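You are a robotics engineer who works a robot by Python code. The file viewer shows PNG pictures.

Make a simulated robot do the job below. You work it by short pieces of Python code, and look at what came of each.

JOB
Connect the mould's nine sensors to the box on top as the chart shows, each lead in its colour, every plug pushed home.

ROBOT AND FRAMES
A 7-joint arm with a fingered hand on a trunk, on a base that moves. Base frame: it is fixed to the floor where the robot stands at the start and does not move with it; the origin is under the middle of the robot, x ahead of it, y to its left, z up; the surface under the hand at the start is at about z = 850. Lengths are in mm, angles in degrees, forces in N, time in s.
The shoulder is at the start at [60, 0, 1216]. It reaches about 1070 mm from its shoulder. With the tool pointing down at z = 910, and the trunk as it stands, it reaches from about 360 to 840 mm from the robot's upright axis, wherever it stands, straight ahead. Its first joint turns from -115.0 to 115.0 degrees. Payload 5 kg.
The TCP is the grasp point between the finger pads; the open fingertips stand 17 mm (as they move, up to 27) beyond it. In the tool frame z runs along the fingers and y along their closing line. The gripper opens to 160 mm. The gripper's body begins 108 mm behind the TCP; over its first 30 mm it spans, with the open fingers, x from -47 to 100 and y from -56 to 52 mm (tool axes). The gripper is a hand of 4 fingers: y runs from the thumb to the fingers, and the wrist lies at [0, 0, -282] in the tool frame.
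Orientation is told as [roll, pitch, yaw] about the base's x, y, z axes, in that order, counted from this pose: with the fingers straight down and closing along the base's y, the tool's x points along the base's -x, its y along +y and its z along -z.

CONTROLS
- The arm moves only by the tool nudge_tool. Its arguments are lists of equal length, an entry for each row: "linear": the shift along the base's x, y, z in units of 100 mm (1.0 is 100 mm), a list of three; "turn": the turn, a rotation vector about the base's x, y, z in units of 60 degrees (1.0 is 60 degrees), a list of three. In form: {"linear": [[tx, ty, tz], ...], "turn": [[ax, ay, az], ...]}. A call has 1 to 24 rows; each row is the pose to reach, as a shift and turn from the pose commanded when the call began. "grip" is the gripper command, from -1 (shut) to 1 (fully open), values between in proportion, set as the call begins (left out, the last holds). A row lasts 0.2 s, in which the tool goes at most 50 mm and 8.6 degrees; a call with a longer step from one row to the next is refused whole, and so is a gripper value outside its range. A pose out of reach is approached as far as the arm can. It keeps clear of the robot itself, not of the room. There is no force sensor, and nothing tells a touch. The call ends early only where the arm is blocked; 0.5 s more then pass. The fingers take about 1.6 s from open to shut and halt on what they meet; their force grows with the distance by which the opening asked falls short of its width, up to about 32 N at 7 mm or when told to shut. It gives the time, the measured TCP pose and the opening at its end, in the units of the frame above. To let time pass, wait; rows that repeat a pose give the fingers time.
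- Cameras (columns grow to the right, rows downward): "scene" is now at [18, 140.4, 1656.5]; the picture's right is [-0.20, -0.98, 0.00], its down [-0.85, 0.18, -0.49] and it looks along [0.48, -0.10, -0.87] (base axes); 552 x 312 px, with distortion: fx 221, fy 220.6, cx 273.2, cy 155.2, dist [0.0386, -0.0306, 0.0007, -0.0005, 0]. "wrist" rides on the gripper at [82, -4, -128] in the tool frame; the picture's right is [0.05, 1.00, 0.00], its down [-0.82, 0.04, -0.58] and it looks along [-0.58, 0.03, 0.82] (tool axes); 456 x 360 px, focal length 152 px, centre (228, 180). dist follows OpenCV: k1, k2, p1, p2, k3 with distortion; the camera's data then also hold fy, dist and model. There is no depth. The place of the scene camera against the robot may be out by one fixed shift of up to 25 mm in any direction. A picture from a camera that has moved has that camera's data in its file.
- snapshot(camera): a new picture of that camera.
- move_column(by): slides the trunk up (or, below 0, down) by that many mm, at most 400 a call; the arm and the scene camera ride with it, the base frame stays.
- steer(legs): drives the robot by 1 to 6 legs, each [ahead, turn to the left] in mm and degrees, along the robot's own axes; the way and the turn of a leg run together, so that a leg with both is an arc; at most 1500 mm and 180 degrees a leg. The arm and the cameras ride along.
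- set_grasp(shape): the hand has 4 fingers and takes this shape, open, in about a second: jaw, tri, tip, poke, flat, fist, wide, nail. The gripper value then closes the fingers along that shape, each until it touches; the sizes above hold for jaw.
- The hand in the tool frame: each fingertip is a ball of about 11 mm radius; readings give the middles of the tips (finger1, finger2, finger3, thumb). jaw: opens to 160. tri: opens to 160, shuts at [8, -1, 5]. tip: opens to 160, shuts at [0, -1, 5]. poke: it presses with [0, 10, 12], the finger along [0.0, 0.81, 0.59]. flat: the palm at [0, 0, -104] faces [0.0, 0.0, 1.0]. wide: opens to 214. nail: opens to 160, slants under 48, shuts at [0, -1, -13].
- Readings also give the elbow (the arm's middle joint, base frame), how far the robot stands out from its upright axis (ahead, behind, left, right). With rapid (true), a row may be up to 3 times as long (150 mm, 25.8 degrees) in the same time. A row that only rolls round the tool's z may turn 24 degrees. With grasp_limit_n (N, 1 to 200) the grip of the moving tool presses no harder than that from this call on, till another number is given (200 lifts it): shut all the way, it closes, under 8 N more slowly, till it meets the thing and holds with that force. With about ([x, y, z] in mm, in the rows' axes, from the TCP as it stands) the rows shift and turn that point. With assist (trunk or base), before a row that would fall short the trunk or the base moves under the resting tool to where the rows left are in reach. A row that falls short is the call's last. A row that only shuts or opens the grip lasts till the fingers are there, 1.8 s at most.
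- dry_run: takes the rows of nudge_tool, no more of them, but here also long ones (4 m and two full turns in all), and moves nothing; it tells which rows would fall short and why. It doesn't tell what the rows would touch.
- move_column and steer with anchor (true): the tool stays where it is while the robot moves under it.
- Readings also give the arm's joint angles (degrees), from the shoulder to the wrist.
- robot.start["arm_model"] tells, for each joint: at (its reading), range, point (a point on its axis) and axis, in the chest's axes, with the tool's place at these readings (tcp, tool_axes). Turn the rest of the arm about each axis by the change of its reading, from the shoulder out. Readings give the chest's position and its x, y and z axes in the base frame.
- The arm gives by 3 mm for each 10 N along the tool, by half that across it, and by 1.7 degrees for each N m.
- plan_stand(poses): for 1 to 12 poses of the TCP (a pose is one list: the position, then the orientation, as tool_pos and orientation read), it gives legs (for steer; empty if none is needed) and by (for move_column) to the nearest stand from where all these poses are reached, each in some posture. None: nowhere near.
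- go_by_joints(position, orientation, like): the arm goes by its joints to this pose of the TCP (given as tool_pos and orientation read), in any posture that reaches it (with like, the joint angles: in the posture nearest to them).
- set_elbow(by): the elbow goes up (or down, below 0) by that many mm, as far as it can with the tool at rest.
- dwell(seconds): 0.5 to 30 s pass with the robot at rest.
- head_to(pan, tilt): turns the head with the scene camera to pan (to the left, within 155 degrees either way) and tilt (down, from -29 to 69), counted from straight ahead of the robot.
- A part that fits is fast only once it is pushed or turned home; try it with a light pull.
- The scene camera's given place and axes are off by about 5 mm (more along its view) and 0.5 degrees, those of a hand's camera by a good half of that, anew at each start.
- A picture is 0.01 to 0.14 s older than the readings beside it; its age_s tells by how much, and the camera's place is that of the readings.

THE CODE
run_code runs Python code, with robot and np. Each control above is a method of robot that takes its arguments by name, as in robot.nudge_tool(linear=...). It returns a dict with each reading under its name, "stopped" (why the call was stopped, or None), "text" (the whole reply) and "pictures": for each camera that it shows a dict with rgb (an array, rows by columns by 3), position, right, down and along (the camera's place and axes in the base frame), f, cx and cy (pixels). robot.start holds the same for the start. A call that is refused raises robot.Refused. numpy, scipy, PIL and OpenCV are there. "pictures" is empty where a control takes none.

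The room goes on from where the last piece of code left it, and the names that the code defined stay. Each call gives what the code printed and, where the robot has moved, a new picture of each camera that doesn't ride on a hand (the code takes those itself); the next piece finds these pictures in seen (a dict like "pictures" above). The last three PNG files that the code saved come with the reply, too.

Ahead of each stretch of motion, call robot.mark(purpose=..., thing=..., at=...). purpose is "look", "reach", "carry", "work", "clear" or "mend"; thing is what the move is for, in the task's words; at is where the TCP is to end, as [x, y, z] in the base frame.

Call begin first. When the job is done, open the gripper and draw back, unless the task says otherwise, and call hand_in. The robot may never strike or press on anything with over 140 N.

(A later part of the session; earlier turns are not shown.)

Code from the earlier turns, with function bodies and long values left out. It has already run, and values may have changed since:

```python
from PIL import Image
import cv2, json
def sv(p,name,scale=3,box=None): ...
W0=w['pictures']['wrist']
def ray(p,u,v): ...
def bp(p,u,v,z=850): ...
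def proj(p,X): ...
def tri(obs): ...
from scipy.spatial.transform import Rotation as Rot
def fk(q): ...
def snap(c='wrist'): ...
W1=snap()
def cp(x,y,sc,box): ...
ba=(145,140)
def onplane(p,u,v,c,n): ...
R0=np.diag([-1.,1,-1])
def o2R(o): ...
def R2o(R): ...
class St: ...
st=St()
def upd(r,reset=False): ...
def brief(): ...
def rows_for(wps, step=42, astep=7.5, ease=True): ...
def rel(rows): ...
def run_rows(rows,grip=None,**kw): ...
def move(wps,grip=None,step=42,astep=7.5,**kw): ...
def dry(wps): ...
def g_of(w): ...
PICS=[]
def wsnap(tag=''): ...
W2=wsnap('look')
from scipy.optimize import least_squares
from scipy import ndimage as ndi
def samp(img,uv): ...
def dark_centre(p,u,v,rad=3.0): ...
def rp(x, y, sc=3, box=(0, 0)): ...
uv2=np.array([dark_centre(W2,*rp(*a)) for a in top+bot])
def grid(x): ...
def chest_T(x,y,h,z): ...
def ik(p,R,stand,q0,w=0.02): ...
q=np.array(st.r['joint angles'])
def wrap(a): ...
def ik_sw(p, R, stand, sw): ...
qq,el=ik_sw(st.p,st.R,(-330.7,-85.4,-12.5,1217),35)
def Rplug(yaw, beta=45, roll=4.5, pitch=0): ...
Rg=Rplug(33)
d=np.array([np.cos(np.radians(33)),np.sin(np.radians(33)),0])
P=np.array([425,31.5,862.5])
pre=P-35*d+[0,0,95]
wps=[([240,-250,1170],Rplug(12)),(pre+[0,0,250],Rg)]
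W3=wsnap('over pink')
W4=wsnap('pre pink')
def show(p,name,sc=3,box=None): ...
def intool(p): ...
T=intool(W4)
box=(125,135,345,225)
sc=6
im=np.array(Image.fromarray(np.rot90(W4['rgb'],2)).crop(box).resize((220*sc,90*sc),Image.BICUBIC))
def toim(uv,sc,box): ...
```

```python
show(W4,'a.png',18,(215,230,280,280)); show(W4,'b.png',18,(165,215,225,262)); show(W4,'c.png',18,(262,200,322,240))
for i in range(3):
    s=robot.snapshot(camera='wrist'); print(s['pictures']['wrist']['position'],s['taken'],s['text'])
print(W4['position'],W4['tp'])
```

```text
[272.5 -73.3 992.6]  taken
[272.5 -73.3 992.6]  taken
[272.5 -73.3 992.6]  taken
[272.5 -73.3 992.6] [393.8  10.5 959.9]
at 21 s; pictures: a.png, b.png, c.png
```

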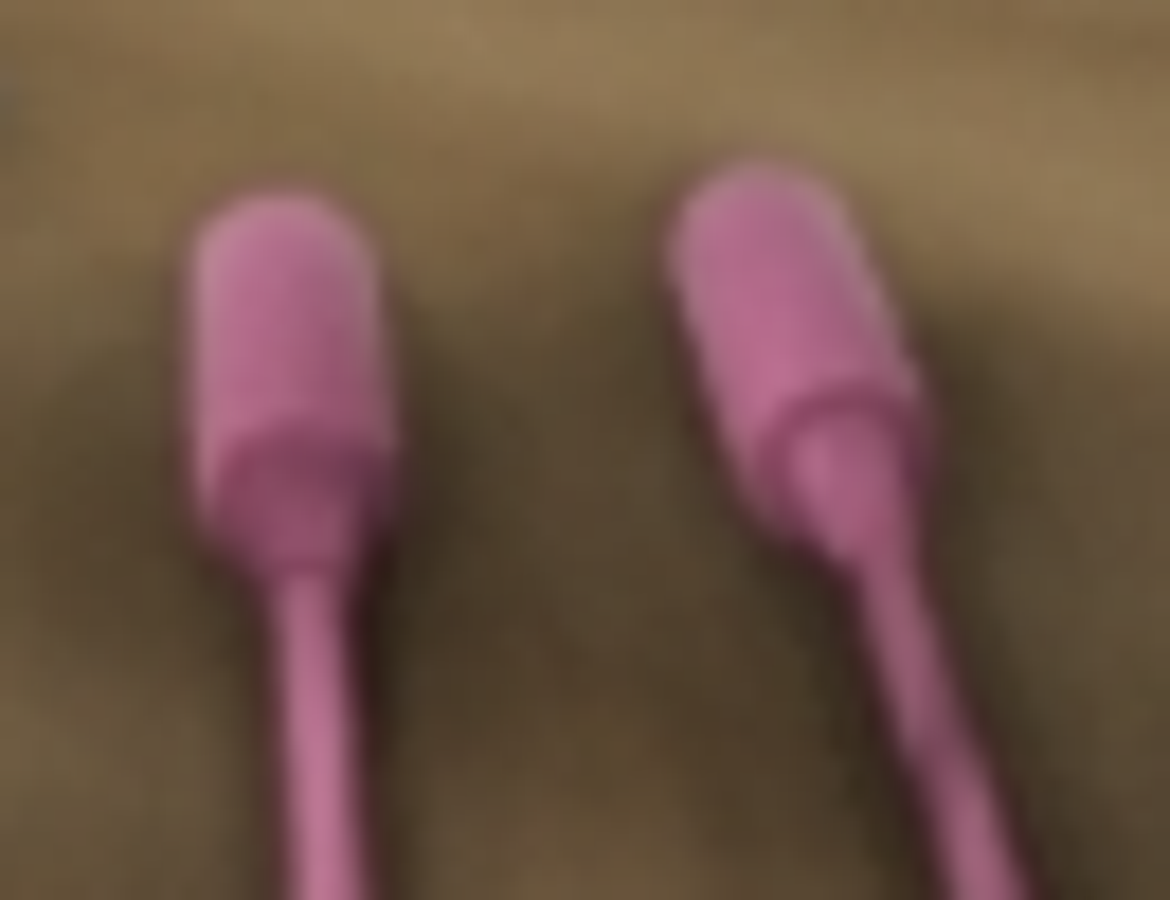

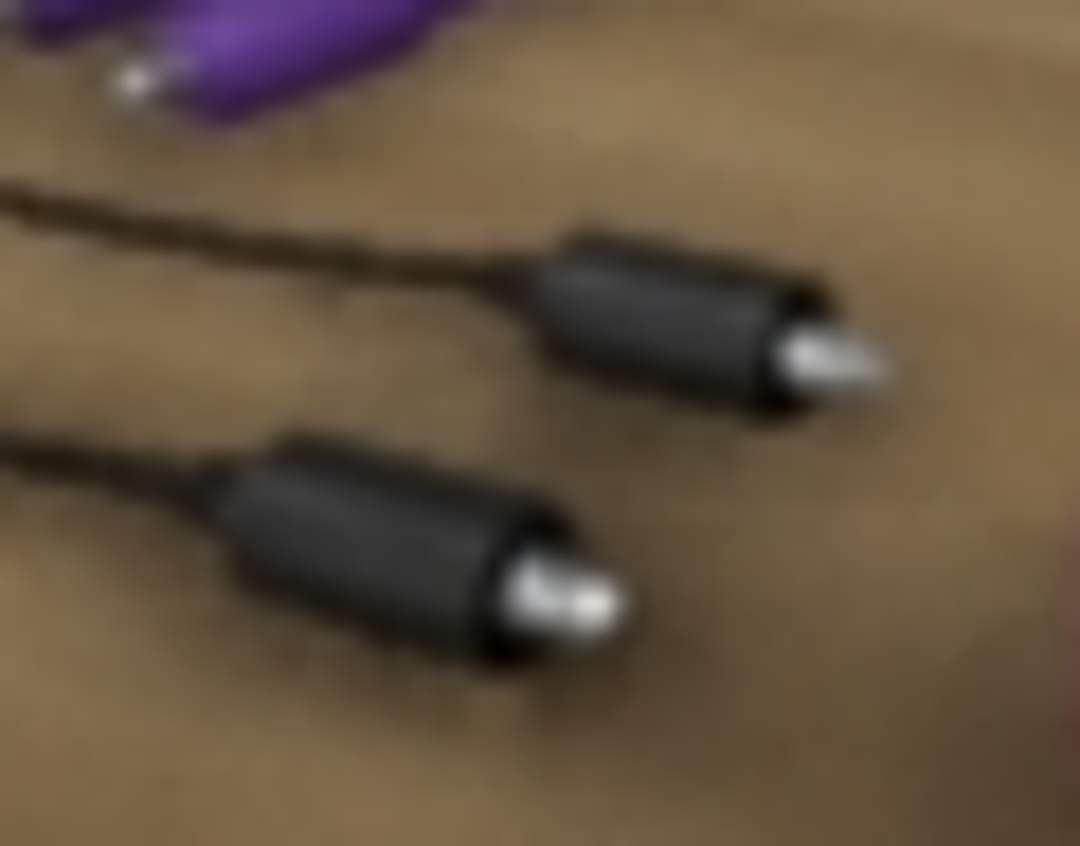

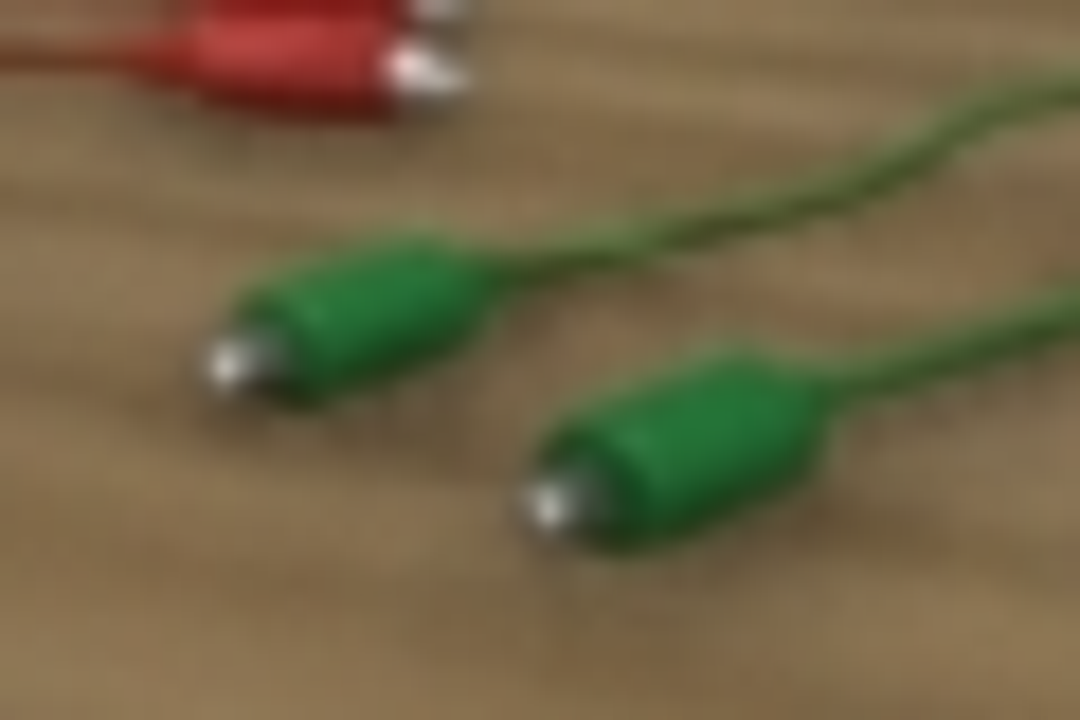

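```python
print(W3['position'],W4['position'],W3['tp'],W4['tp'])
PL=dict(R=8.0,L=29.0,zt=850.0)
CAL=np.zeros(6) # camera mount error in camera axes: shift (right,down,along), rotation (deg)
def cal(p,c=None,extra=None):
    c=CAL if c is None else c
    M=np.array([p['right'],p['down'],p['along']],float).T
    U,_,Vt=np.linalg.svd(M);M=U@Vt
    q=dict(p); pos=np.array(p['position'],float)+M@c[:3]; M2=M@Rot.from_rotvec(np.radians(c[3:])).as_matrix()
    if extra is not None: pos=pos+extra[:3]; M2=Rot.from_rotvec(np.radians(extra[3:])).as_matrix()@M2
    q['position']=pos;q['right'],q['down'],q['along']=M2.T
    return q
def dvec(yaw,pitch=0):
    y,p=np.radians([yaw,pitch]);return np.array([np.cos(y)*np.cos(p),np.sin(y)*np.cos(p),np.sin(p)])
def contour(cam,F,d,R=None,L=None,ns=10,na=11):
    # 3D points of the body's outline: sides (0,1), front outer arc (2), rear outer arc (3), inner arc of the near end (4)
    R=R or PL['R'];L=L or PL['L']
    o=np.array(cam['position'],float); v=o-F; vp=v-(v@d)*d; D=np.linalg.norm(vp); e1=vp/D; e2=np.cross(d,e1)
    a0=np.arccos(min(R/D,0.999)); pts=[];tan=[];kind=[]
    for k,sg in enumerate((1,-1)):
        for s in np.linspace(.1,.9,ns):
            pts.append(F-d*L*s+R*(np.cos(a0)*e1+sg*np.sin(a0)*e2));tan.append(d);kind.append(k)
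    near=np.linspace(-a0,a0,na+2)[1:-1]; far=np.linspace(a0,2*np.pi-a0,na+2)[1:-1]
    fv=v@d>0; rv=(v+d*L)@d<0
    for k,C,angs in ((2,F,far if fv else near),(3,F-d*L,far if rv else near),(4,F if fv else F-d*L,near)):
        for a in angs:
            pts.append(C+R*(np.cos(a)*e1+np.sin(a)*e2));tan.append(-np.sin(a)*e1+np.cos(a)*e2);kind.append(k)
    pts=np.array(pts);tan=np.array(tan);uv=proj(cam,pts);t=proj(cam,pts+tan*.1)-uv;t/=np.linalg.norm(t,axis=1)[:,None]
    return uv,np.c_[t[:,1],-t[:,0]],np.array(kind),pts
def prep(p):
    if 'cf' not in p:
        im=p['rgb'].astype(float); p['cf']=[ndi.spline_filter(ndi.gaussian_filter(im[...,c],.45),3) for c in range(3)]
    return p['cf']
def csamp(p,uv):
    return np.stack([ndi.map_coordinates(c,[uv[:,1],uv[:,0]],order=3,prefilter=False,mode='nearest') for c in prep(p)],1)
def egrad(p,uv,n,h=.4):
    return np.linalg.norm(csamp(p,uv+h*n)-csamp(p,uv-h*n),axis=1)/(2*h)
def edges(p,uv,n,rng=1.5):
    ts=np.arange(-rng,rng+.01,.1)
    g=np.array([egrad(p,uv+t*n,n) for t in ts]); i=g.argmax(0); ok=(i>0)&(i<len(ts)-1)
    return uv+ts[i][:,None]*n,g.max(0)*ok
def escore(p,cam,F,d,kinds=(0,1,2,3)):
    uv,n,k,_=contour(cam,F,d); m=np.isin(k,kinds); return np.sqrt(egrad(p,uv[m],n[m])).mean()
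from scipy.optimize import minimize
def fit_table(p,x0,rng=(6,6,9),cam=None):
    cam=cam or cal(p); prep(p); z=PL['zt']+PL['R']
    def FD(x): d=dvec(x[2]); return np.array([x[0],x[1],z])+d*PL['L']/2,d
    f=lambda x:-escore(p,cam,*FD(x))
    d=dvec(x0[2]);cands=[]
    for a in np.arange(-rng[0],rng[0]+.1,2):
        for b in np.arange(-rng[1],rng[1]+.1,1.5):
            for c in np.arange(-rng[2],rng[2]+.1,4.5):
                x=np.array([x0[0]+a*d[0]-b*d[1],x0[1]+a*d[1]+b*d[0],x0[2]+c]);cands.append((f(x),x))
    cands.sort(key=lambda t:t[0])
    rs=[minimize(f,x,method='Nelder-Mead',options=dict(initial_simplex=x+np.r_[np.zeros((1,3)),np.diag([.8,.8,2])],xatol=.03,fatol=1e-4)) for _,x in cands[:3]]
    r=min(rs,key=lambda r:r.fun); return r.x,-r.fun   # x = body centre x,y and heading
def overlay(p,cam,FDs,name,sc=14,half=30,extra=None,ctr=None):
    c=ctr if ctr is not None else proj(cam,FDs[0][0]-FDs[0][1]*14)[0]; box=(int(455-c[0])-half,int(359-c[1])-half);box=box+(box[0]+2*half,box[1]+2*half)
    im=np.array(Image.fromarray(np.rot90(p['rgb'],2)).crop(box).resize((2*half*sc,2*half*sc),Image.BICUBIC))
    for F,d in FDs:
        uv,n,k,_=contour(cam,F,d)
        for a in toim(uv,sc,box): cv2.circle(im,(int(round(a[0])),int(round(a[1]))),2,(0,255,255),-1)
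    if extra is not None:
        for a in toim(proj(cam,extra),sc,box): cv2.drawMarker(im,(int(round(a[0])),int(round(a[1]))),(255,0,0),cv2.MARKER_CROSS,14,1)
    if name: Image.fromarray(im).save(name)
    return im
def tFD(x): d=dvec(x[2]); return np.array([x[0],x[1],PL['zt']+PL['R']])+d*PL['L']/2,d
# rough centres and headings from W0 (front, rear pixel in the 3x picture)
raw={'pinkL':((756,282),(744,254)),'pinkR':((720,305),(706,280)),'black1':((807,242),(839,240)),'black2':((806,291),(836,289)),'white1':((968,113),(942,94)),'white2':((932,170),(909,152)),'yel1':((1126,92),(1129,130)),'yel2':((1072,131),(1079,163)),'pur1':((909,310),(898,336)),'pur2':((945,318),(931,344)),'or1':((1002,378),(990,402)),'or2':((1039,379),(1026,402)),'gr1':((679,387),(671,407)),'gr2':((713,402),(702,424)),'red1':((718,482),(738,480)),'red2':((719,509),(739,508)),'bl1':((516,546),(514,529)),'bl2':((545,547),(544,530))}
PP={}
for k,(a,b) in raw.items():
    A=bp(W0,*cp(*a,3,(0,0)),858);B=bp(W0,*cp(*b,3,(0,0)),858);c=(A+B)/2
    PP[k]=np.array([c[0],c[1],np.degrees(np.arctan2(*(A-B)[[1,0]]))])
FITS={}
for nm,p in (('W0',W0),('W3',W3),('W4',W4)):
    for k in PP:
        uv=proj(p,tFD(PP[k])[0])[0]
        if not(8<uv[0]<448 and 8<uv[1]<352): continue
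        FITS[nm,k]=fit_table(p,PP[k],rng=(6,6,4.5))
for k in PP: print(k,PP[k],[(nm,FITS[nm,k][0].round(1).tolist(),round(FITS[nm,k][1],1)) for nm in('W0','W3','W4') if (nm,k) in FITS])
Image.fromarray(np.hstack([overlay(W4,cal(W4),[tFD(FITS['W4',k][0])],None,sc=12,half=20) for k in('pinkL','black1','white1')])).save('a.png')
```

```text
[ 274.   -74.4 1243.2] [272.5 -73.3 992.6] [ 395.2   12.9 1208.9] [393.8  10.5 959.9]
pinkL [430.8  35.4  33. ] [('W0', [429.3, 34.5, 36.3], np.float64(7.2)), ('W4', [427.7, 36.7, 36.6], np.float64(5.9))]
pinkR [452.9   2.2  36.7] [('W0', [452.0, 2.0, 38.0], np.float64(6.6)), ('W4', [452.5, 5.7, 35.9], np.float64(5.8))]
black1 [406.   99.3 -84.1] [('W0', [405.9, 98.8, -85.0], np.float64(5.4)), ('W4', [406.0, 99.8, -82.4], np.float64(5.0))]
black2 [445.3 106.3 -83.7] [('W0', [445.2, 104.6, -83.1], np.float64(5.5)), ('W4', [444.6, 109.7, -84.2], np.float64(5.3))]
white1 [309.4 184.3  68.6] [('W0', [308.6, 182.6, 69.2], np.float64(8.3)), ('W4', [307.4, 186.4, 69.9], np.float64(7.9))]
white2 [345.7 169.1  65.8] [('W0', [346.0, 168.6, 69.8], np.float64(7.7)), ('W4', [345.0, 171.2, 69.8], np.float64(7.6))]
yel1 [ 306.8  325.  -143.4] [('W0', [306.6, 323.9, -139.3], np.float64(5.7)), ('W4', [303.7, 329.6, -140.3], np.float64(5.0))]
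yel2 [ 330.4  295.1 -139.1] [('W0', [330.3, 293.9, -137.8], np.float64(5.5)), ('W3', [328.3, 299.0, -135.3], np.float64(5.9)), ('W4', [328.2, 299.7, -131.4], np.float64(5.6))]
pur1 [470.3 195.6 172.4] [('W0', [470.1, 194.6, 182.2], np.float64(4.3)), ('W3', [471.4, 197.9, 165.4], np.float64(4.7)), ('W4', [470.9, 198.4, 172.2], np.float64(5.4))]
pur2 [475.8 233.  168.2] [('W0', [475.2, 232.5, 174.3], np.float64(4.4)), ('W3', [474.9, 238.4, 170.4], np.float64(4.9)), ('W4', [475.8, 236.9, 175.7], np.float64(5.4))]
or1 [531.  318.1 176.6] [('W0', [531.4, 316.1, 178.3], np.float64(5.4)), ('W3', [528.8, 322.9, 177.5], np.float64(5.6)), ('W4', [527.8, 319.6, 186.6], np.float64(5.6))]
or2 [529.5 358.1 175.6] [('W0', [530.8, 355.6, 183.7], np.float64(5.3)), ('W3', [529.1, 362.6, 189.2], np.float64(4.9)), ('W4', [527.6, 360.9, 202.3], np.float64(5.4))]
gr1 [556.4 -30.9 160.5] [('W0', [559.2, -33.2, 159.7], np.float64(5.0)), ('W3', [560.1, -30.0, 150.9], np.float64(4.5)), ('W4', [556.5, -27.6, 161.3], np.float64(5.0))]
gr2 [572.6   6.2 158.2] [('W0', [572.3, 4.7, 157.9], np.float64(4.9)), ('W3', [570.2, 7.9, 165.4], np.float64(3.9)), ('W4', [574.3, 8.2, 163.1], np.float64(5.2))]
red1 [656.5  38.2 -80.6] [('W0', [655.3, 35.4, -84.7], np.float64(4.5)), ('W3', [659.0, 39.6, -75.6], np.float64(4.6)), ('W4', [651.8, 40.3, -75.4], np.float64(5.3))]
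red2 [695.8  43.7 -83.7] [('W0', [693.2, 48.0, -96.7], np.float64(4.4)), ('W3', [697.7, 47.8, -82.0], np.float64(4.5)), ('W4', [697.3, 51.8, -93.4], np.float64(5.3))]
bl1 [ 755.8 -237.6   -3.8] [('W0', [757.3, -238.3, -2.4], np.float64(5.6)), ('W3', [760.6, -235.3, -6.4], np.float64(5.4)), ('W4', [754.0, -230.8, -5.5], np.float64(5.4))]
bl2 [ 755.4 -198.4   -4.5] [('W0', [756.7, -198.4, 0.9], np.float64(5.7)), ('W3', [761.4, -195.9, -4.9], np.float64(5.5)), ('W4', [751.6, -191.1, -5.4], np.float64(5.4))]
at 21 s; pictures: a.png
```

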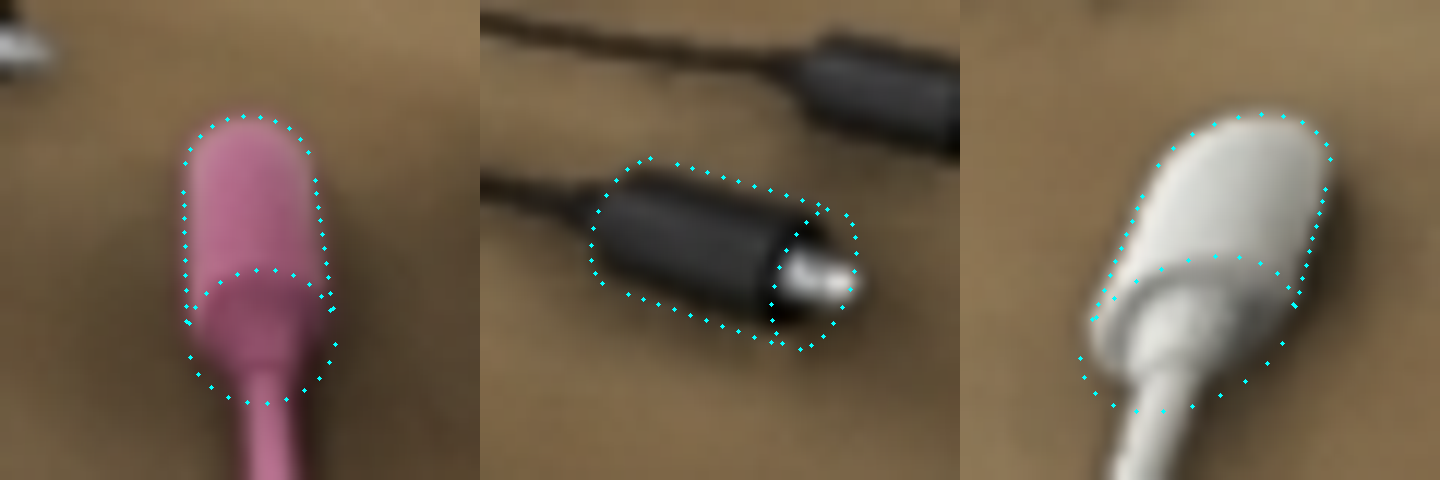

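```python
def prep(p):
    if 'cl' not in p:
        im=(p['rgb']/255.)**2.2*255; p['cl']=[ndi.spline_filter(ndi.gaussian_filter(im[...,c],.45),3) for c in range(3)]
    return p['cl']
for R in (6.5,7,7.5):
  for L in (26,28,30):
    PL['R']=R;PL['L']=L
    print(R,L,[round(fit_table(W4,FITS['W4',k][0],rng=(2,1.5,0))[1],2) for k in('pinkL','pinkR','black1','black2','white1','white2','gr1','pur1')],[round(fit_table(W0,FITS['W0',k][0],rng=(2,1.5,0))[1],2) for k in('white1','white2','yel1','yel2')])
PL['R']=7;PL['L']=28
Image.fromarray(np.hstack([overlay(W4,cal(W4),[tFD(fit_table(W4,FITS['W4',k][0],rng=(2,1.5,4.5))[0])],None,sc=12,half=20) for k in('pinkL','black1','white1')])).save('a.png')
```

```text
6.5 26 [np.float64(5.48), np.float64(5.17), np.float64(3.33), np.float64(4.09), np.float64(7.87), np.float64(8.39), np.float64(3.99), np.float64(3.91)] [np.float64(8.27), np.float64(7.9), np.float64(6.15), np.float64(6.33)]
6.5 28 [np.float64(5.45), np.float64(5.21), np.float64(3.53), np.float64(4.16), np.float64(8.16), np.float64(8.19), np.float64(4.09), np.float64(3.95)] [np.float64(8.07), np.float64(7.49), np.float64(5.98), np.float64(6.01)]
6.5 30 [np.float64(5.4), np.float64(5.19), np.float64(3.5), np.float64(4.12), np.float64(7.95), np.float64(7.97), np.float64(4.1), np.float64(3.99)] [np.float64(7.55), np.float64(6.99), np.float64(5.53), np.float64(5.59)]
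7 26 [np.float64(5.85), np.float64(5.69), np.float64(3.79), np.float64(4.41), np.float64(8.28), np.float64(8.66), np.float64(4.21), np.float64(4.06)] [np.float64(8.64), np.float64(8.0), np.float64(6.12), np.float64(6.23)]
7 28 [np.float64(5.78), np.float64(5.67), np.float64(3.83), np.float64(4.41), np.float64(8.27), np.float64(8.43), np.float64(4.24), np.float64(4.08)] [np.float64(8.33), np.float64(7.58), np.float64(5.87), np.float64(5.85)]
7 30 [np.float64(5.5), np.float64(5.46), np.float64(3.85), np.float64(4.28), np.float64(7.89), np.float64(8.1), np.float64(4.16), np.float64(4.08)] [np.float64(7.75), np.float64(7.04), np.float64(5.47), np.float64(5.47)]
7.5 26 [np.float64(5.91), np.float64(5.84), np.float64(3.87), np.float64(4.46), np.float64(8.77), np.float64(8.58), np.float64(4.21), np.float64(4.1)] [np.float64(8.67), np.float64(7.86), np.float64(5.91), np.float64(5.9)]
7.5 28 [np.float64(5.64), np.float64(5.62), np.float64(3.78), np.float64(4.35), np.float64(8.55), np.float64(8.28), np.float64(4.13), np.float64(4.12)] [np.float64(8.28), np.float64(7.39), np.float64(5.59), np.float64(5.5)]
7.5 30 [np.float64(5.4), np.float64(5.25), np.float64(3.86), np.float64(4.15), np.float64(8.01), np.float64(7.95), np.float64(4.06), np.float64(4.1)] [np.float64(7.66), np.float64(6.83), np.float64(5.23), np.float64(5.18)]
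at 21 s; pictures: a.png
```

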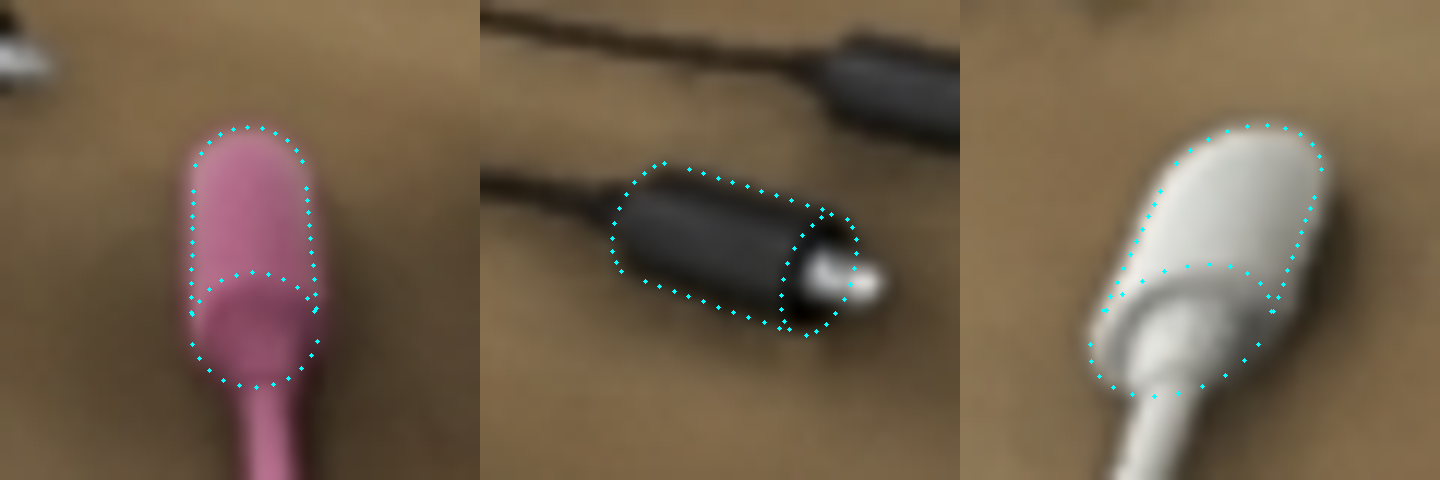

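```python
PL['R']=7.3;PL['L']=27
for (nm,k) in list(FITS):
    FITS[nm,k]=fit_table({'W0':W0,'W3':W3,'W4':W4}[nm],FITS[nm,k][0],rng=(4,3,4.5))
OBS=[] # (pic, name, uv, sigma)
for (nm,k),(x,s) in FITS.items():
    p={'W0':W0,'W3':W3,'W4':W4}[nm]
    OBS.append((p,k,proj(p,[x[0],x[1],857.3])[0],.6))
SOCK=[(W2,i,uv2[i],.15) for i in range(18)]
for i,a in zip([9,10,11,12,13,14,15,16,0,1,2,3,4,5,6],[(1080,237),(941,273),(806,305),(675,341),(547,374),(418,408),(298,440),(178,470),(1096,467),(928,510),(764,545),(605,580),(450,617),(303,653),(160,688)]):
    SOCK.append((W1,i,np.array(cp(*a,12,ba)),.35))
# nominal mount in the tool frame
Tm=[intool(p) for p in PICS]
MOUNT=dict(position=np.array([82.,-4,-128]),f=W4['f'],cx=228.,cy=180.,right=np.mean([t['right'] for t in Tm],0),down=np.mean([t['down'] for t in Tm],0),along=np.mean([t['along'] for t in Tm],0))
print(np.array(W0['position'])-[477.2,-24.8,1231.6], W1['position'])
def bundle(verbose=True):
    pics=[]
    for o in OBS+SOCK:
        if not any(o[0] is p for p in pics): pics.append(o[0])
    idx=lambda p:[i for i,q in enumerate(pics) if q is p][0]
    names=sorted({o[1] for o in OBS})
    x0=np.r_[CAL,306,-373,1022,912,6.5,850,0,np.zeros(6*len(pics)),np.concatenate([PP[k][:2] for k in names])]
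    oi=[idx(o[0]) for o in OBS]; si=np.array([idx(o[0]) for o in SOCK]); sj=np.array([o[1] for o in SOCK]); suv=np.array([o[2] for o in SOCK]); ss=np.array([o[3] for o in SOCK])
    def f(x):
        c=x[:6];g=grid([*x[6:11],40]);zt=x[11];ex=x[13:13+6*len(pics)].reshape(-1,6);pp=x[13+6*len(pics):].reshape(-1,2)
        cams=[cal(p,c,ex[i]) for i,p in enumerate(pics)]
        for cm in cams: cm['cx']=cm['cx']+x[12]; cm['cy']=cm['cy']+x[12]
        r=[c[:3]/2.5,c[3:]/.3,(ex[:,:3]/.9).ravel(),(ex[:,3:]/.1).ravel(),[(zt-850)/5,x[12]/.01]]
        for o,i in zip(OBS,oi): r.append((proj(cams[i],[*pp[names.index(o[1])],zt+PL['R']])[0]-o[2])/o[3])
        for i in range(len(pics)):
            m=si==i
            if m.any(): r.append(((proj(cams[i],g[sj[m]])-suv[m])/ss[m,None]).ravel())
        T=cal(MOUNT,c)
        r.append([(proj(T,[0,-1.3,5.5])[0][0]-TIPU)/.5])
        return np.concatenate(r)
    s=least_squares(f,x0,loss='soft_l1')
    cov=np.linalg.inv(s.jac.T@s.jac)
    if verbose:
        np.set_printoptions(precision=2)
        print('cal',s.x[:6],'+-',np.sqrt(np.diag(cov))[:6]);print('grid',s.x[6:13],'+-',np.sqrt(np.diag(cov))[6:13],'rms',np.std(s.fun))
        if verbose>1: print(s.x[13:13+6*len(pics)].reshape(-1,6))
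    return s.x,names,pics
# fingertip centres by eye in W4: finger2 (481,320) r~57, thumb (763,330) r~66 in the 6x crop
c1=rp(484,320,6,(125,135));c2=rp(764,330,6,(125,135)); TIPU=(c1[0]+c2[0])/2+0.5
print(TIPU,proj(MOUNT,[0,-1.3,5.5]))
x,names,pics=bundle(2)
```

```text
[-82.5  -2.8 128.1] [  49.  -199.2 1359.9]
226.91666666666666 [[226.5 170.3]]
cal [-0.46 -0.98 -5.64 -0.13  0.06 -0.21] +- [0.69 1.54 1.78 0.11 0.17 0.09]
grid [ 300.91 -374.77 1023.64  913.56    6.77  850.57   -0.  ] +- [1.77 1.05 1.74 1.74 0.2  1.92 0.01] rms 0.4577869586829278
[[-0.02  0.11  0.37  0.03 -0.01  0.04]
 [ 0.06  0.33 -0.62  0.01  0.06  0.02]
 [-0.04 -0.48  0.15 -0.04 -0.06 -0.09]
 [-0.08 -0.08  0.05  0.   -0.    0.01]
 [ 0.08  0.08 -0.05 -0.   -0.02 -0.01]]
at 21 s; pictures: none, as the robot has not moved
```

```python
CAL=np.array([-0.4,-0.9,-4.5,-0.13,0.06,-0.21]); PL['zt']=850.3
st.cp=pre.copy(); st.cR=Rg.copy()
def tool_est(p):
    Mt=np.array([MOUNT['right'],MOUNT['down'],MOUNT['along']]).T; Mc=np.array([p['right'],p['down'],p['along']]).T
    Rc=Rot.from_matrix(Mc@np.linalg.inv(Mt)); R=Rot.concatenate([Rc,Rot.from_matrix(p['tR'])]).mean().as_matrix()
    pc=np.array(p['position'])-R@MOUNT['position']
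    return (pc+p['tp'])/2,R
def cam_at(tp,R):
    T=cal(MOUNT); q=dict(T); q['position']=tp+R@T['position']
    for k in('right','down','along'): q[k]=R@T[k]
    return q
def look(tag='',free=True):
    p=wsnap(tag); tp,R=tool_est(p); p['meas']=tp.copy(); p['cp']=st.cp.copy(); p['cR']=st.cR.copy()
    if free: tp=(2*tp+st.cp)/3
    p['ep'],p['eR']=tp,R; p['cam']=cam_at(tp,R); return p
PINCH=np.array([0,-1.3,5.5]); BACK=20.0
def grasp_pose(x,roll=5,dz=0,back=None):
    F,d=tFD(x); R=Rplug(x[2],45,roll)
    P=F-d*(back or BACK); P[2]=PL['zt']+11.3+0.33*roll-0.8+dz
    return P-R@PINCH,R
p=look('pre pink'); print(p['ep'],p['meas'],st.cp)
xp,s=fit_table(p,FITS['W4','pinkL'][0],rng=(4,3,4.5),cam=p['cam']); print(xp,s)
gp,gR=grasp_pose(xp); off=st.cp-p['ep']
move([(gp+off+[0,0,24],gR)],grip=g_of(25),step=30); brief()
p=look('low pink'); print(p['ep'],p['meas'],st.cp)
xp2,s=fit_table(p,xp,rng=(4,3,4.5),cam=p['cam']); print(xp2,s)
show(p,'w.png',3); overlay(p,p['cam'],[tFD(xp2)],'a.png',sc=10,half=50,extra=[p['ep']+p['eR']@np.array(t) for t in p['tips']])
```

```text
[394.31  11.95 959.18] [393.64  11.71 960.03] [395.65  12.44 957.5 ]
[427.24  34.06  36.13] 6.116303836607071
t 22.2 pos [418.7, 25.8, 891.5] ori [7.0, -44.8, 31.3] w 24.2 cmd-meas [ 0.92  3.39 -2.75] q [28.2, 37.0, 53.4, 101.5, -2.9, 21.5, -134.9] stop None
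[418.77  27.29 890.83] [418.34  26.35 891.87] [419.62  29.19 888.75]
[426.45  33.89  36.23] 4.942000707810422
at 22 s; pictures: scene, w.png, a.png
```

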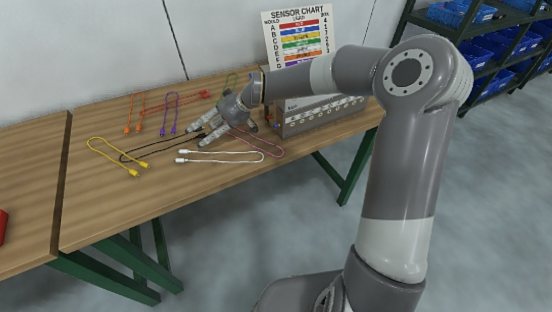

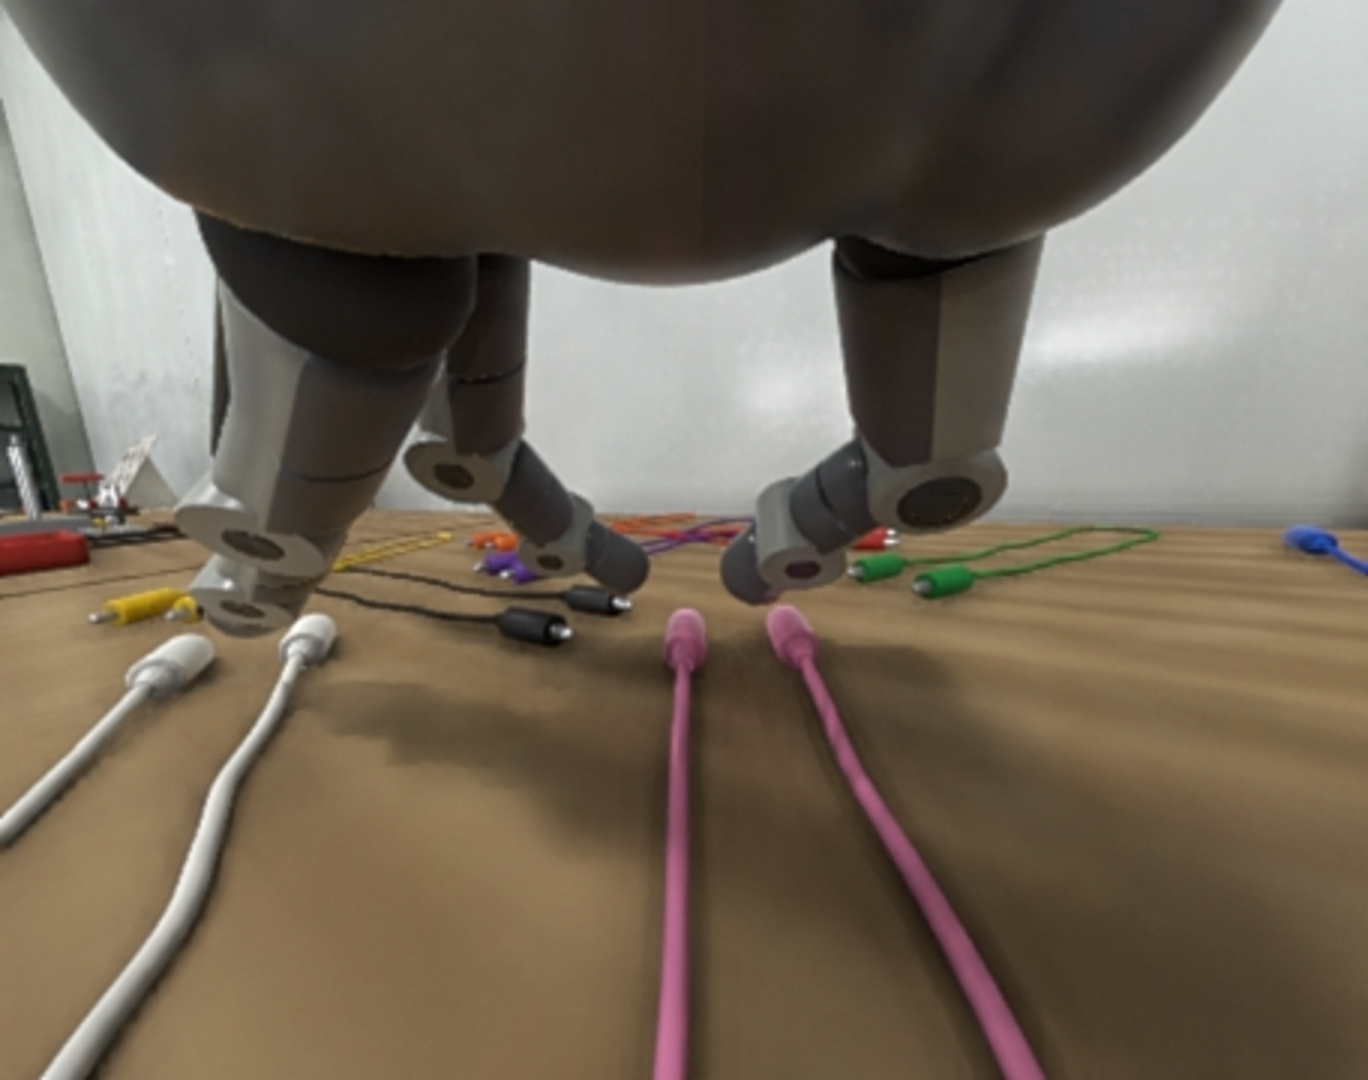

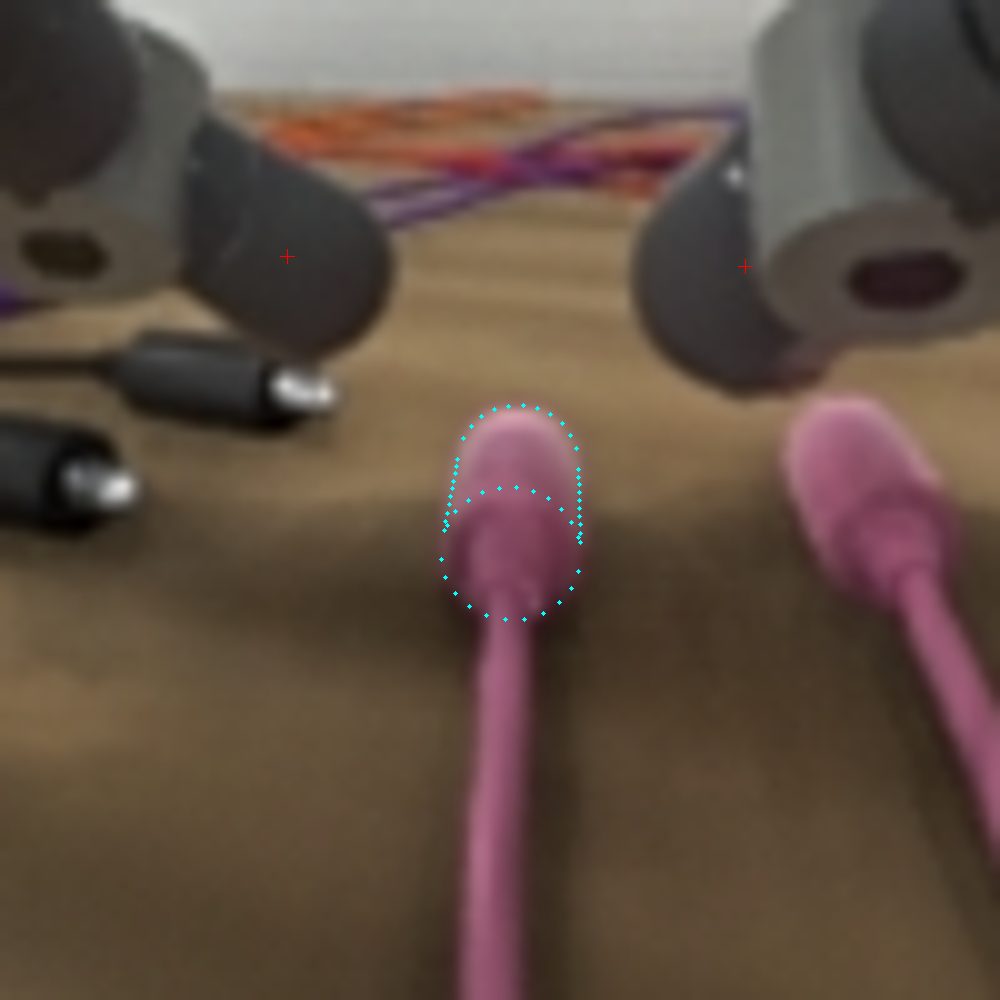

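```python
xp3=(xp+xp2)/2; xp3[:2]+=0.6*dvec(xp3[2])[:2]
gp,gR=grasp_pose(xp3); off=st.cp-p['ep']-[0,0,.5]
move([(gp+off,gR)],step=10); brief()
p=look('down',free=False); print(p['meas'],gp,p['tips'])
i1=overlay(p,p['cam'],[tFD(xp3)],None,sc=7,half=50)
def grip(w=None,limit=None,n=1):
    kw={} if limit is None else dict(grasp_limit_n=limit)
    return run_rows([(st.cp.copy(),st.cR.copy())]*n,grip=-1 if w is None else g_of(w),**kw)
grip(limit=25); brief()
p=look('shut',free=False); print(p['meas'],p['tips'])
i2=overlay(p,p['cam'],[tFD(xp3)],None,sc=7,half=50)
Image.fromarray(np.hstack([i1,i2])).save('a.png')
```

```text
t 23.2 pos [418.3, 28.0, 870.4] ori [6.3, -45.1, 31.7] w 24.6 cmd-meas [ 0.93  2.86 -6.54] q [27.4, 38.7, 52.6, 102.9, -3.1, 17.7, -134.1] stop None
[418.13  28.96 870.49] [418.38  28.97 866.44] [[29.7, 123.6, -12.8], [0.0, 23.1, 6.2], [-30.0, 125.2, -14.8], [0.2, -22.3, 2.7]]
t 24.9 pos [418.5, 29.7, 871.1] ori [6.5, -45.2, 31.6] w 6.9 cmd-meas [ 0.73  1.16 -7.24] q [27.4, 38.7, 52.6, 102.7, -3.0, 18.0, -134.2] stop None
[418.67  29.93 871.98] [[29.5, 111.4, -4.3], [0.3, 6.9, 3.8], [-30.2, 113.2, -5.4], [0.5, -13.2, 2.1]]
at 25 s; pictures: scene, a.png
```

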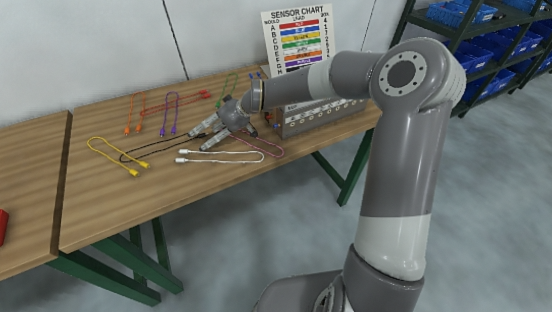

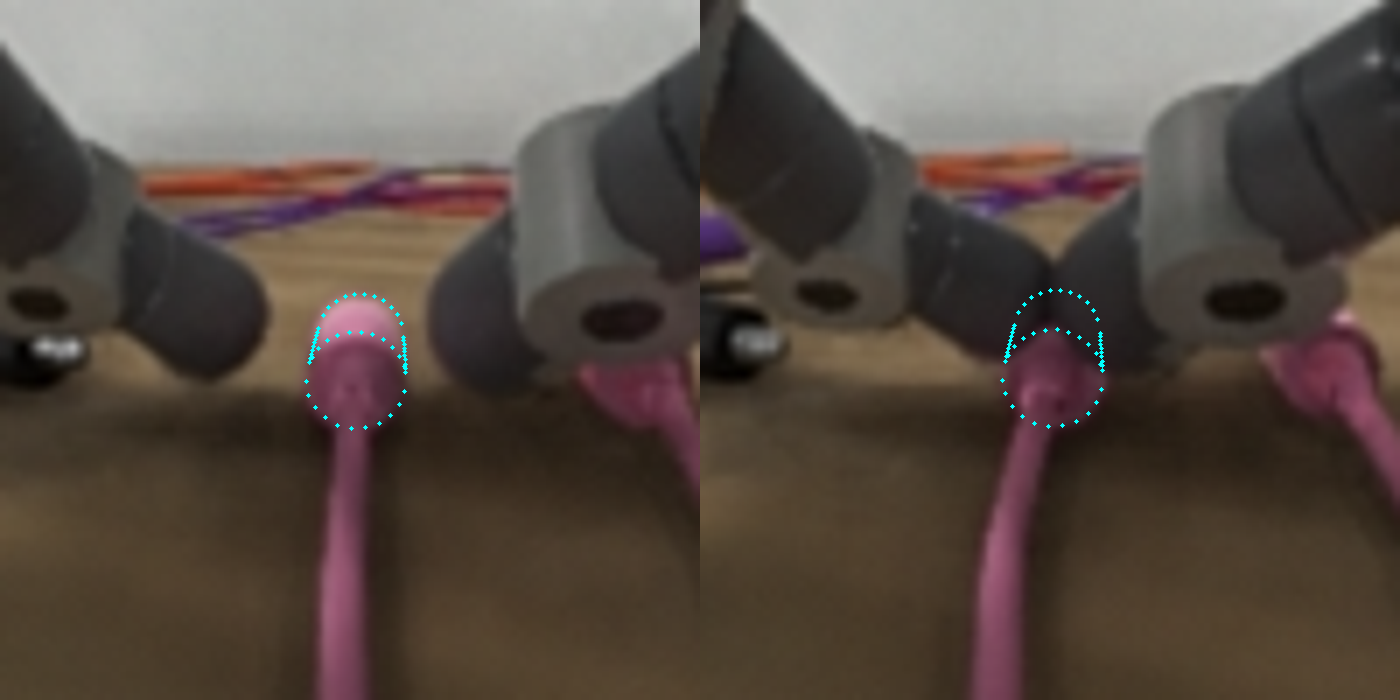

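```python
robot.mark(purpose='mend',thing='pink lead, first plug',at=list(gp))
move([(st.cp+[0,0,3.5],st.cR)],grip=g_of(46),grasp_limit_n=200); run_rows([(st.cp.copy(),st.cR.copy())]*2); brief()
p=look('open',free=False); print(p['meas'],p['tips'])
xp4,s=fit_table(p,xp3,rng=(4,3,9),cam=p['cam']); print(xp4,s)
overlay(p,p['cam'],[tFD(xp4)],'a.png',sc=8,half=70)
```

```text
t 26.6 pos [417.6, 30.7, 871.5] ori [6.4, -45.1, 31.9] w 55.8 cmd-meas [ 1.63  0.16 -4.14] q [27.3, 38.4, 52.6, 102.9, -3.1, 18.0, -134.0] stop None
[416.83  30.78 871.95] [[29.8, 124.1, -14.3], [0.1, 33.6, 6.4], [-30.4, 123.9, -15.4], [0.5, -44.4, 3.1]]
[426.34  33.77  35.7 ] 5.072321904434425
at 27 s; pictures: scene, a.png
```

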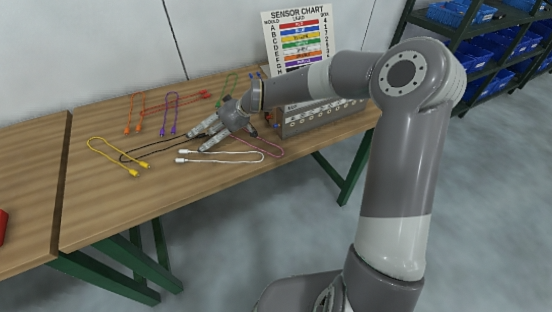

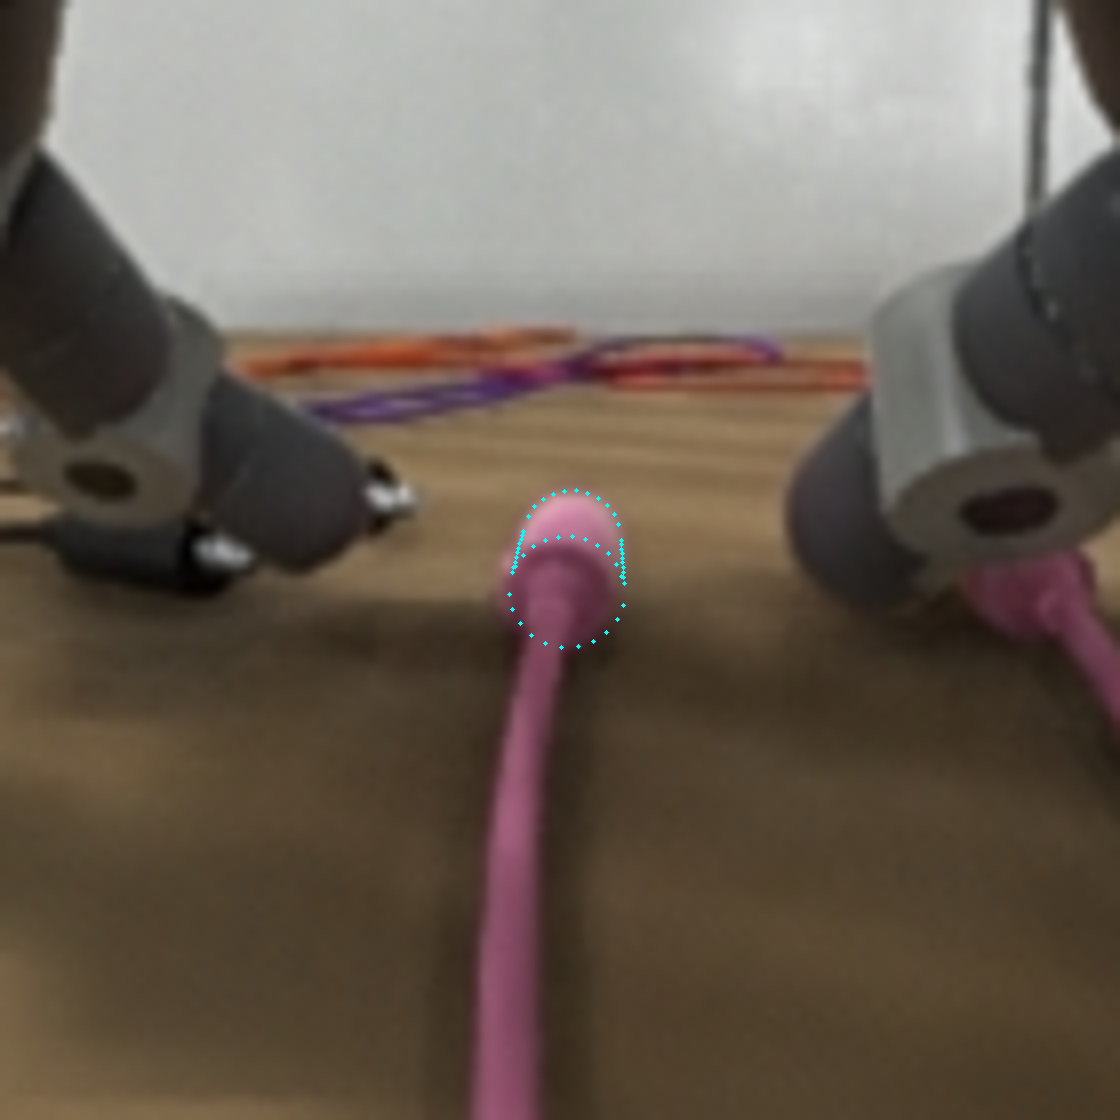

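```python
robot.mark(purpose='mend',thing='pink lead, first plug',at=list(gp))
Rn=Rplug(34,45,4.5)
move([(st.cp+[0,0,-.5],Rn)],grip=g_of(23)); move([(st.cp+[0,0,-2.5],Rn),(st.cp+[0,0,-5],Rn)]); brief()
p=look('down',free=False); print(p['meas'],gp,p['tips'])
overlay(p,p['cam'],[tFD(xp4)],'a.png',sc=8,half=70); show(p,'w.png',3,(0,150,456,300))
```

```text
t 28.7 pos [415.7, 30.6, 868.9] ori [5.7, -45.2, 30.2] w 24.0 cmd-meas [ 3.53  0.26 -7.04] q [25.8, 36.9, 50.9, 104.3, -2.2, 15.2, -131.1] stop None
[415.49  31.06 869.71] [418.38  28.97 866.44] [[30.3, 122.0, -12.6], [0.5, 26.0, 6.5], [-30.4, 125.0, -15.0], [-0.3, -21.4, 3.4]]
at 29 s; pictures: scene, a.png, w.png
```

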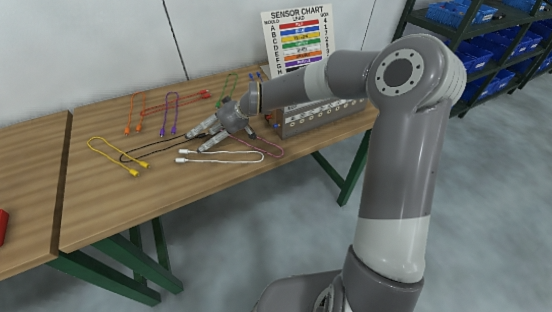

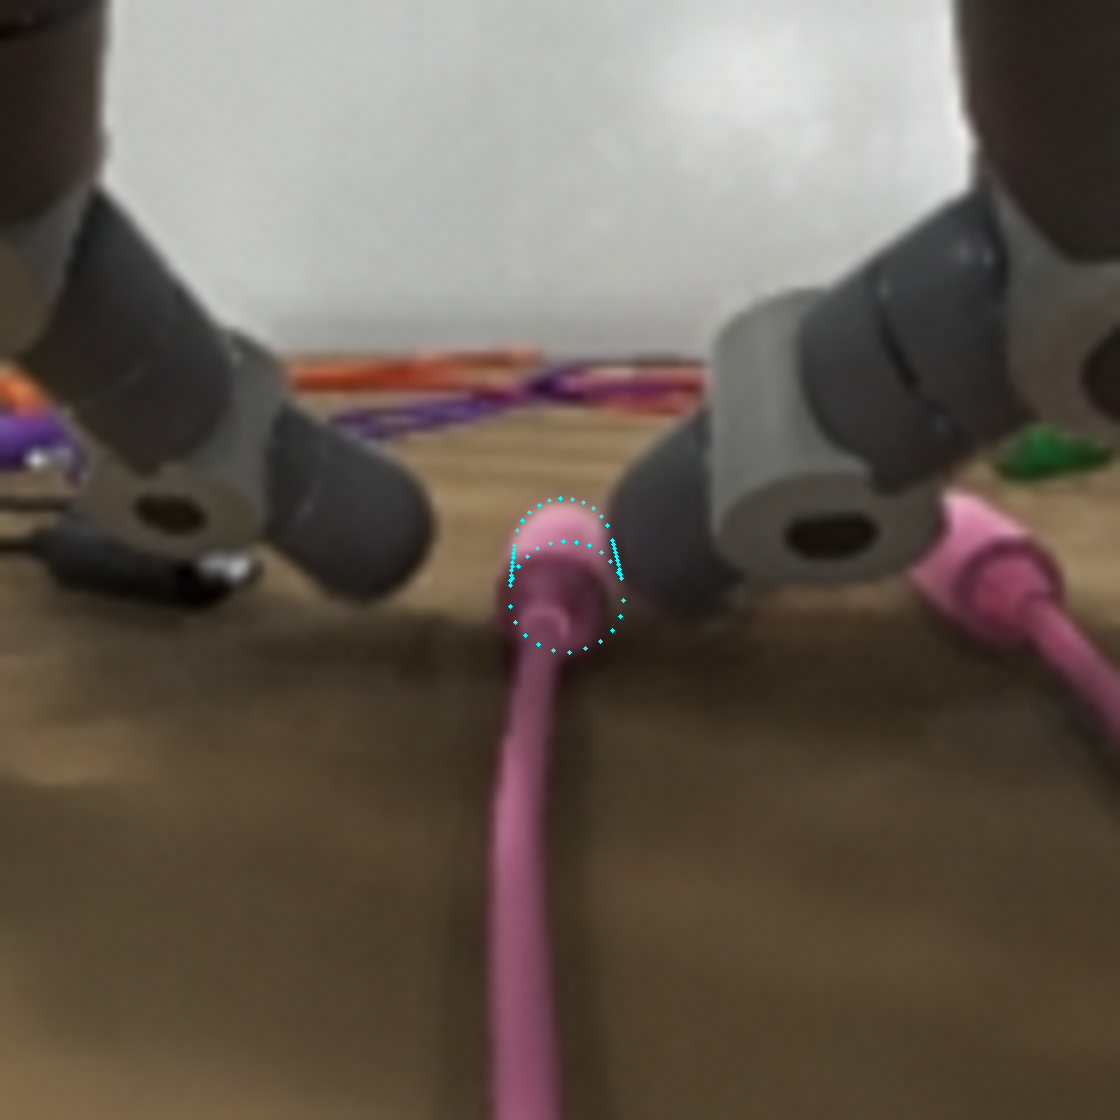

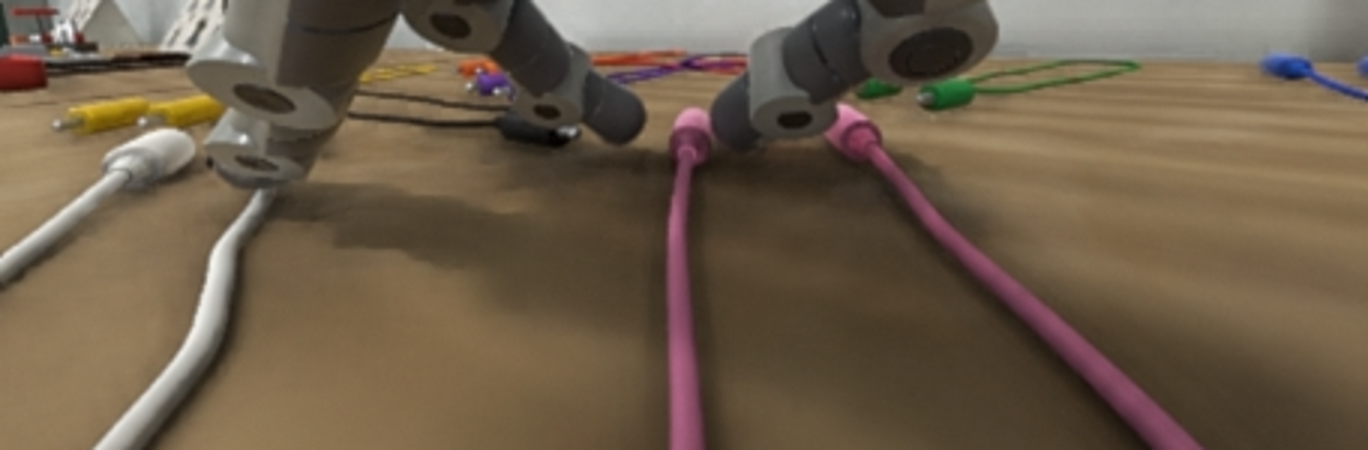

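```python
def grasp_pose(x,roll=7,dyaw=4,dz=0,back=None,beta=45):
    F,d=tFD(x); R=Rplug(x[2]+dyaw,beta,roll)
    P=F-d*(back or BACK); tcp=P-R@PINCH
    tcp[2]=PL['zt']+11.3+dz-(R@np.array([0,-22,3.6]))[2]
    return tcp,R
xq=np.array([426.3,34.3,33.]); gp,gR=grasp_pose(xq); off=np.array([1.2,1.6,-3.0]); print(gp)
move([(st.cp+[0,0,7],st.cR),(gp+off+[0,0,5],gR),(gp+off+[0,0,-.7],gR)]); brief()
p=look('down',free=False); print(p['meas'],gp,p['tips'])
overlay(p,p['cam'],[tFD(xq)],'a.png',sc=8,half=70); show(p,'w.png',3,(0,150,456,300))
```

```text
[417.25  29.07 866.81]
t 30.8 pos [417.2, 28.0, 872.0] ori [8.4, -45.0, 31.2] w 25.2 cmd-meas [ 1.25  2.67 -8.89] q [28.8, 40.0, 54.3, 101.9, -3.9, 20.2, -135.4] stop None
[417.26  28.81 872.63] [417.25  29.07 866.81] [[31.0, 120.9, -10.1], [-0.2, 21.9, 6.0], [-30.4, 125.0, -15.0], [-0.7, -29.0, 5.1]]
at 31 s; pictures: scene, a.png, w.png
```

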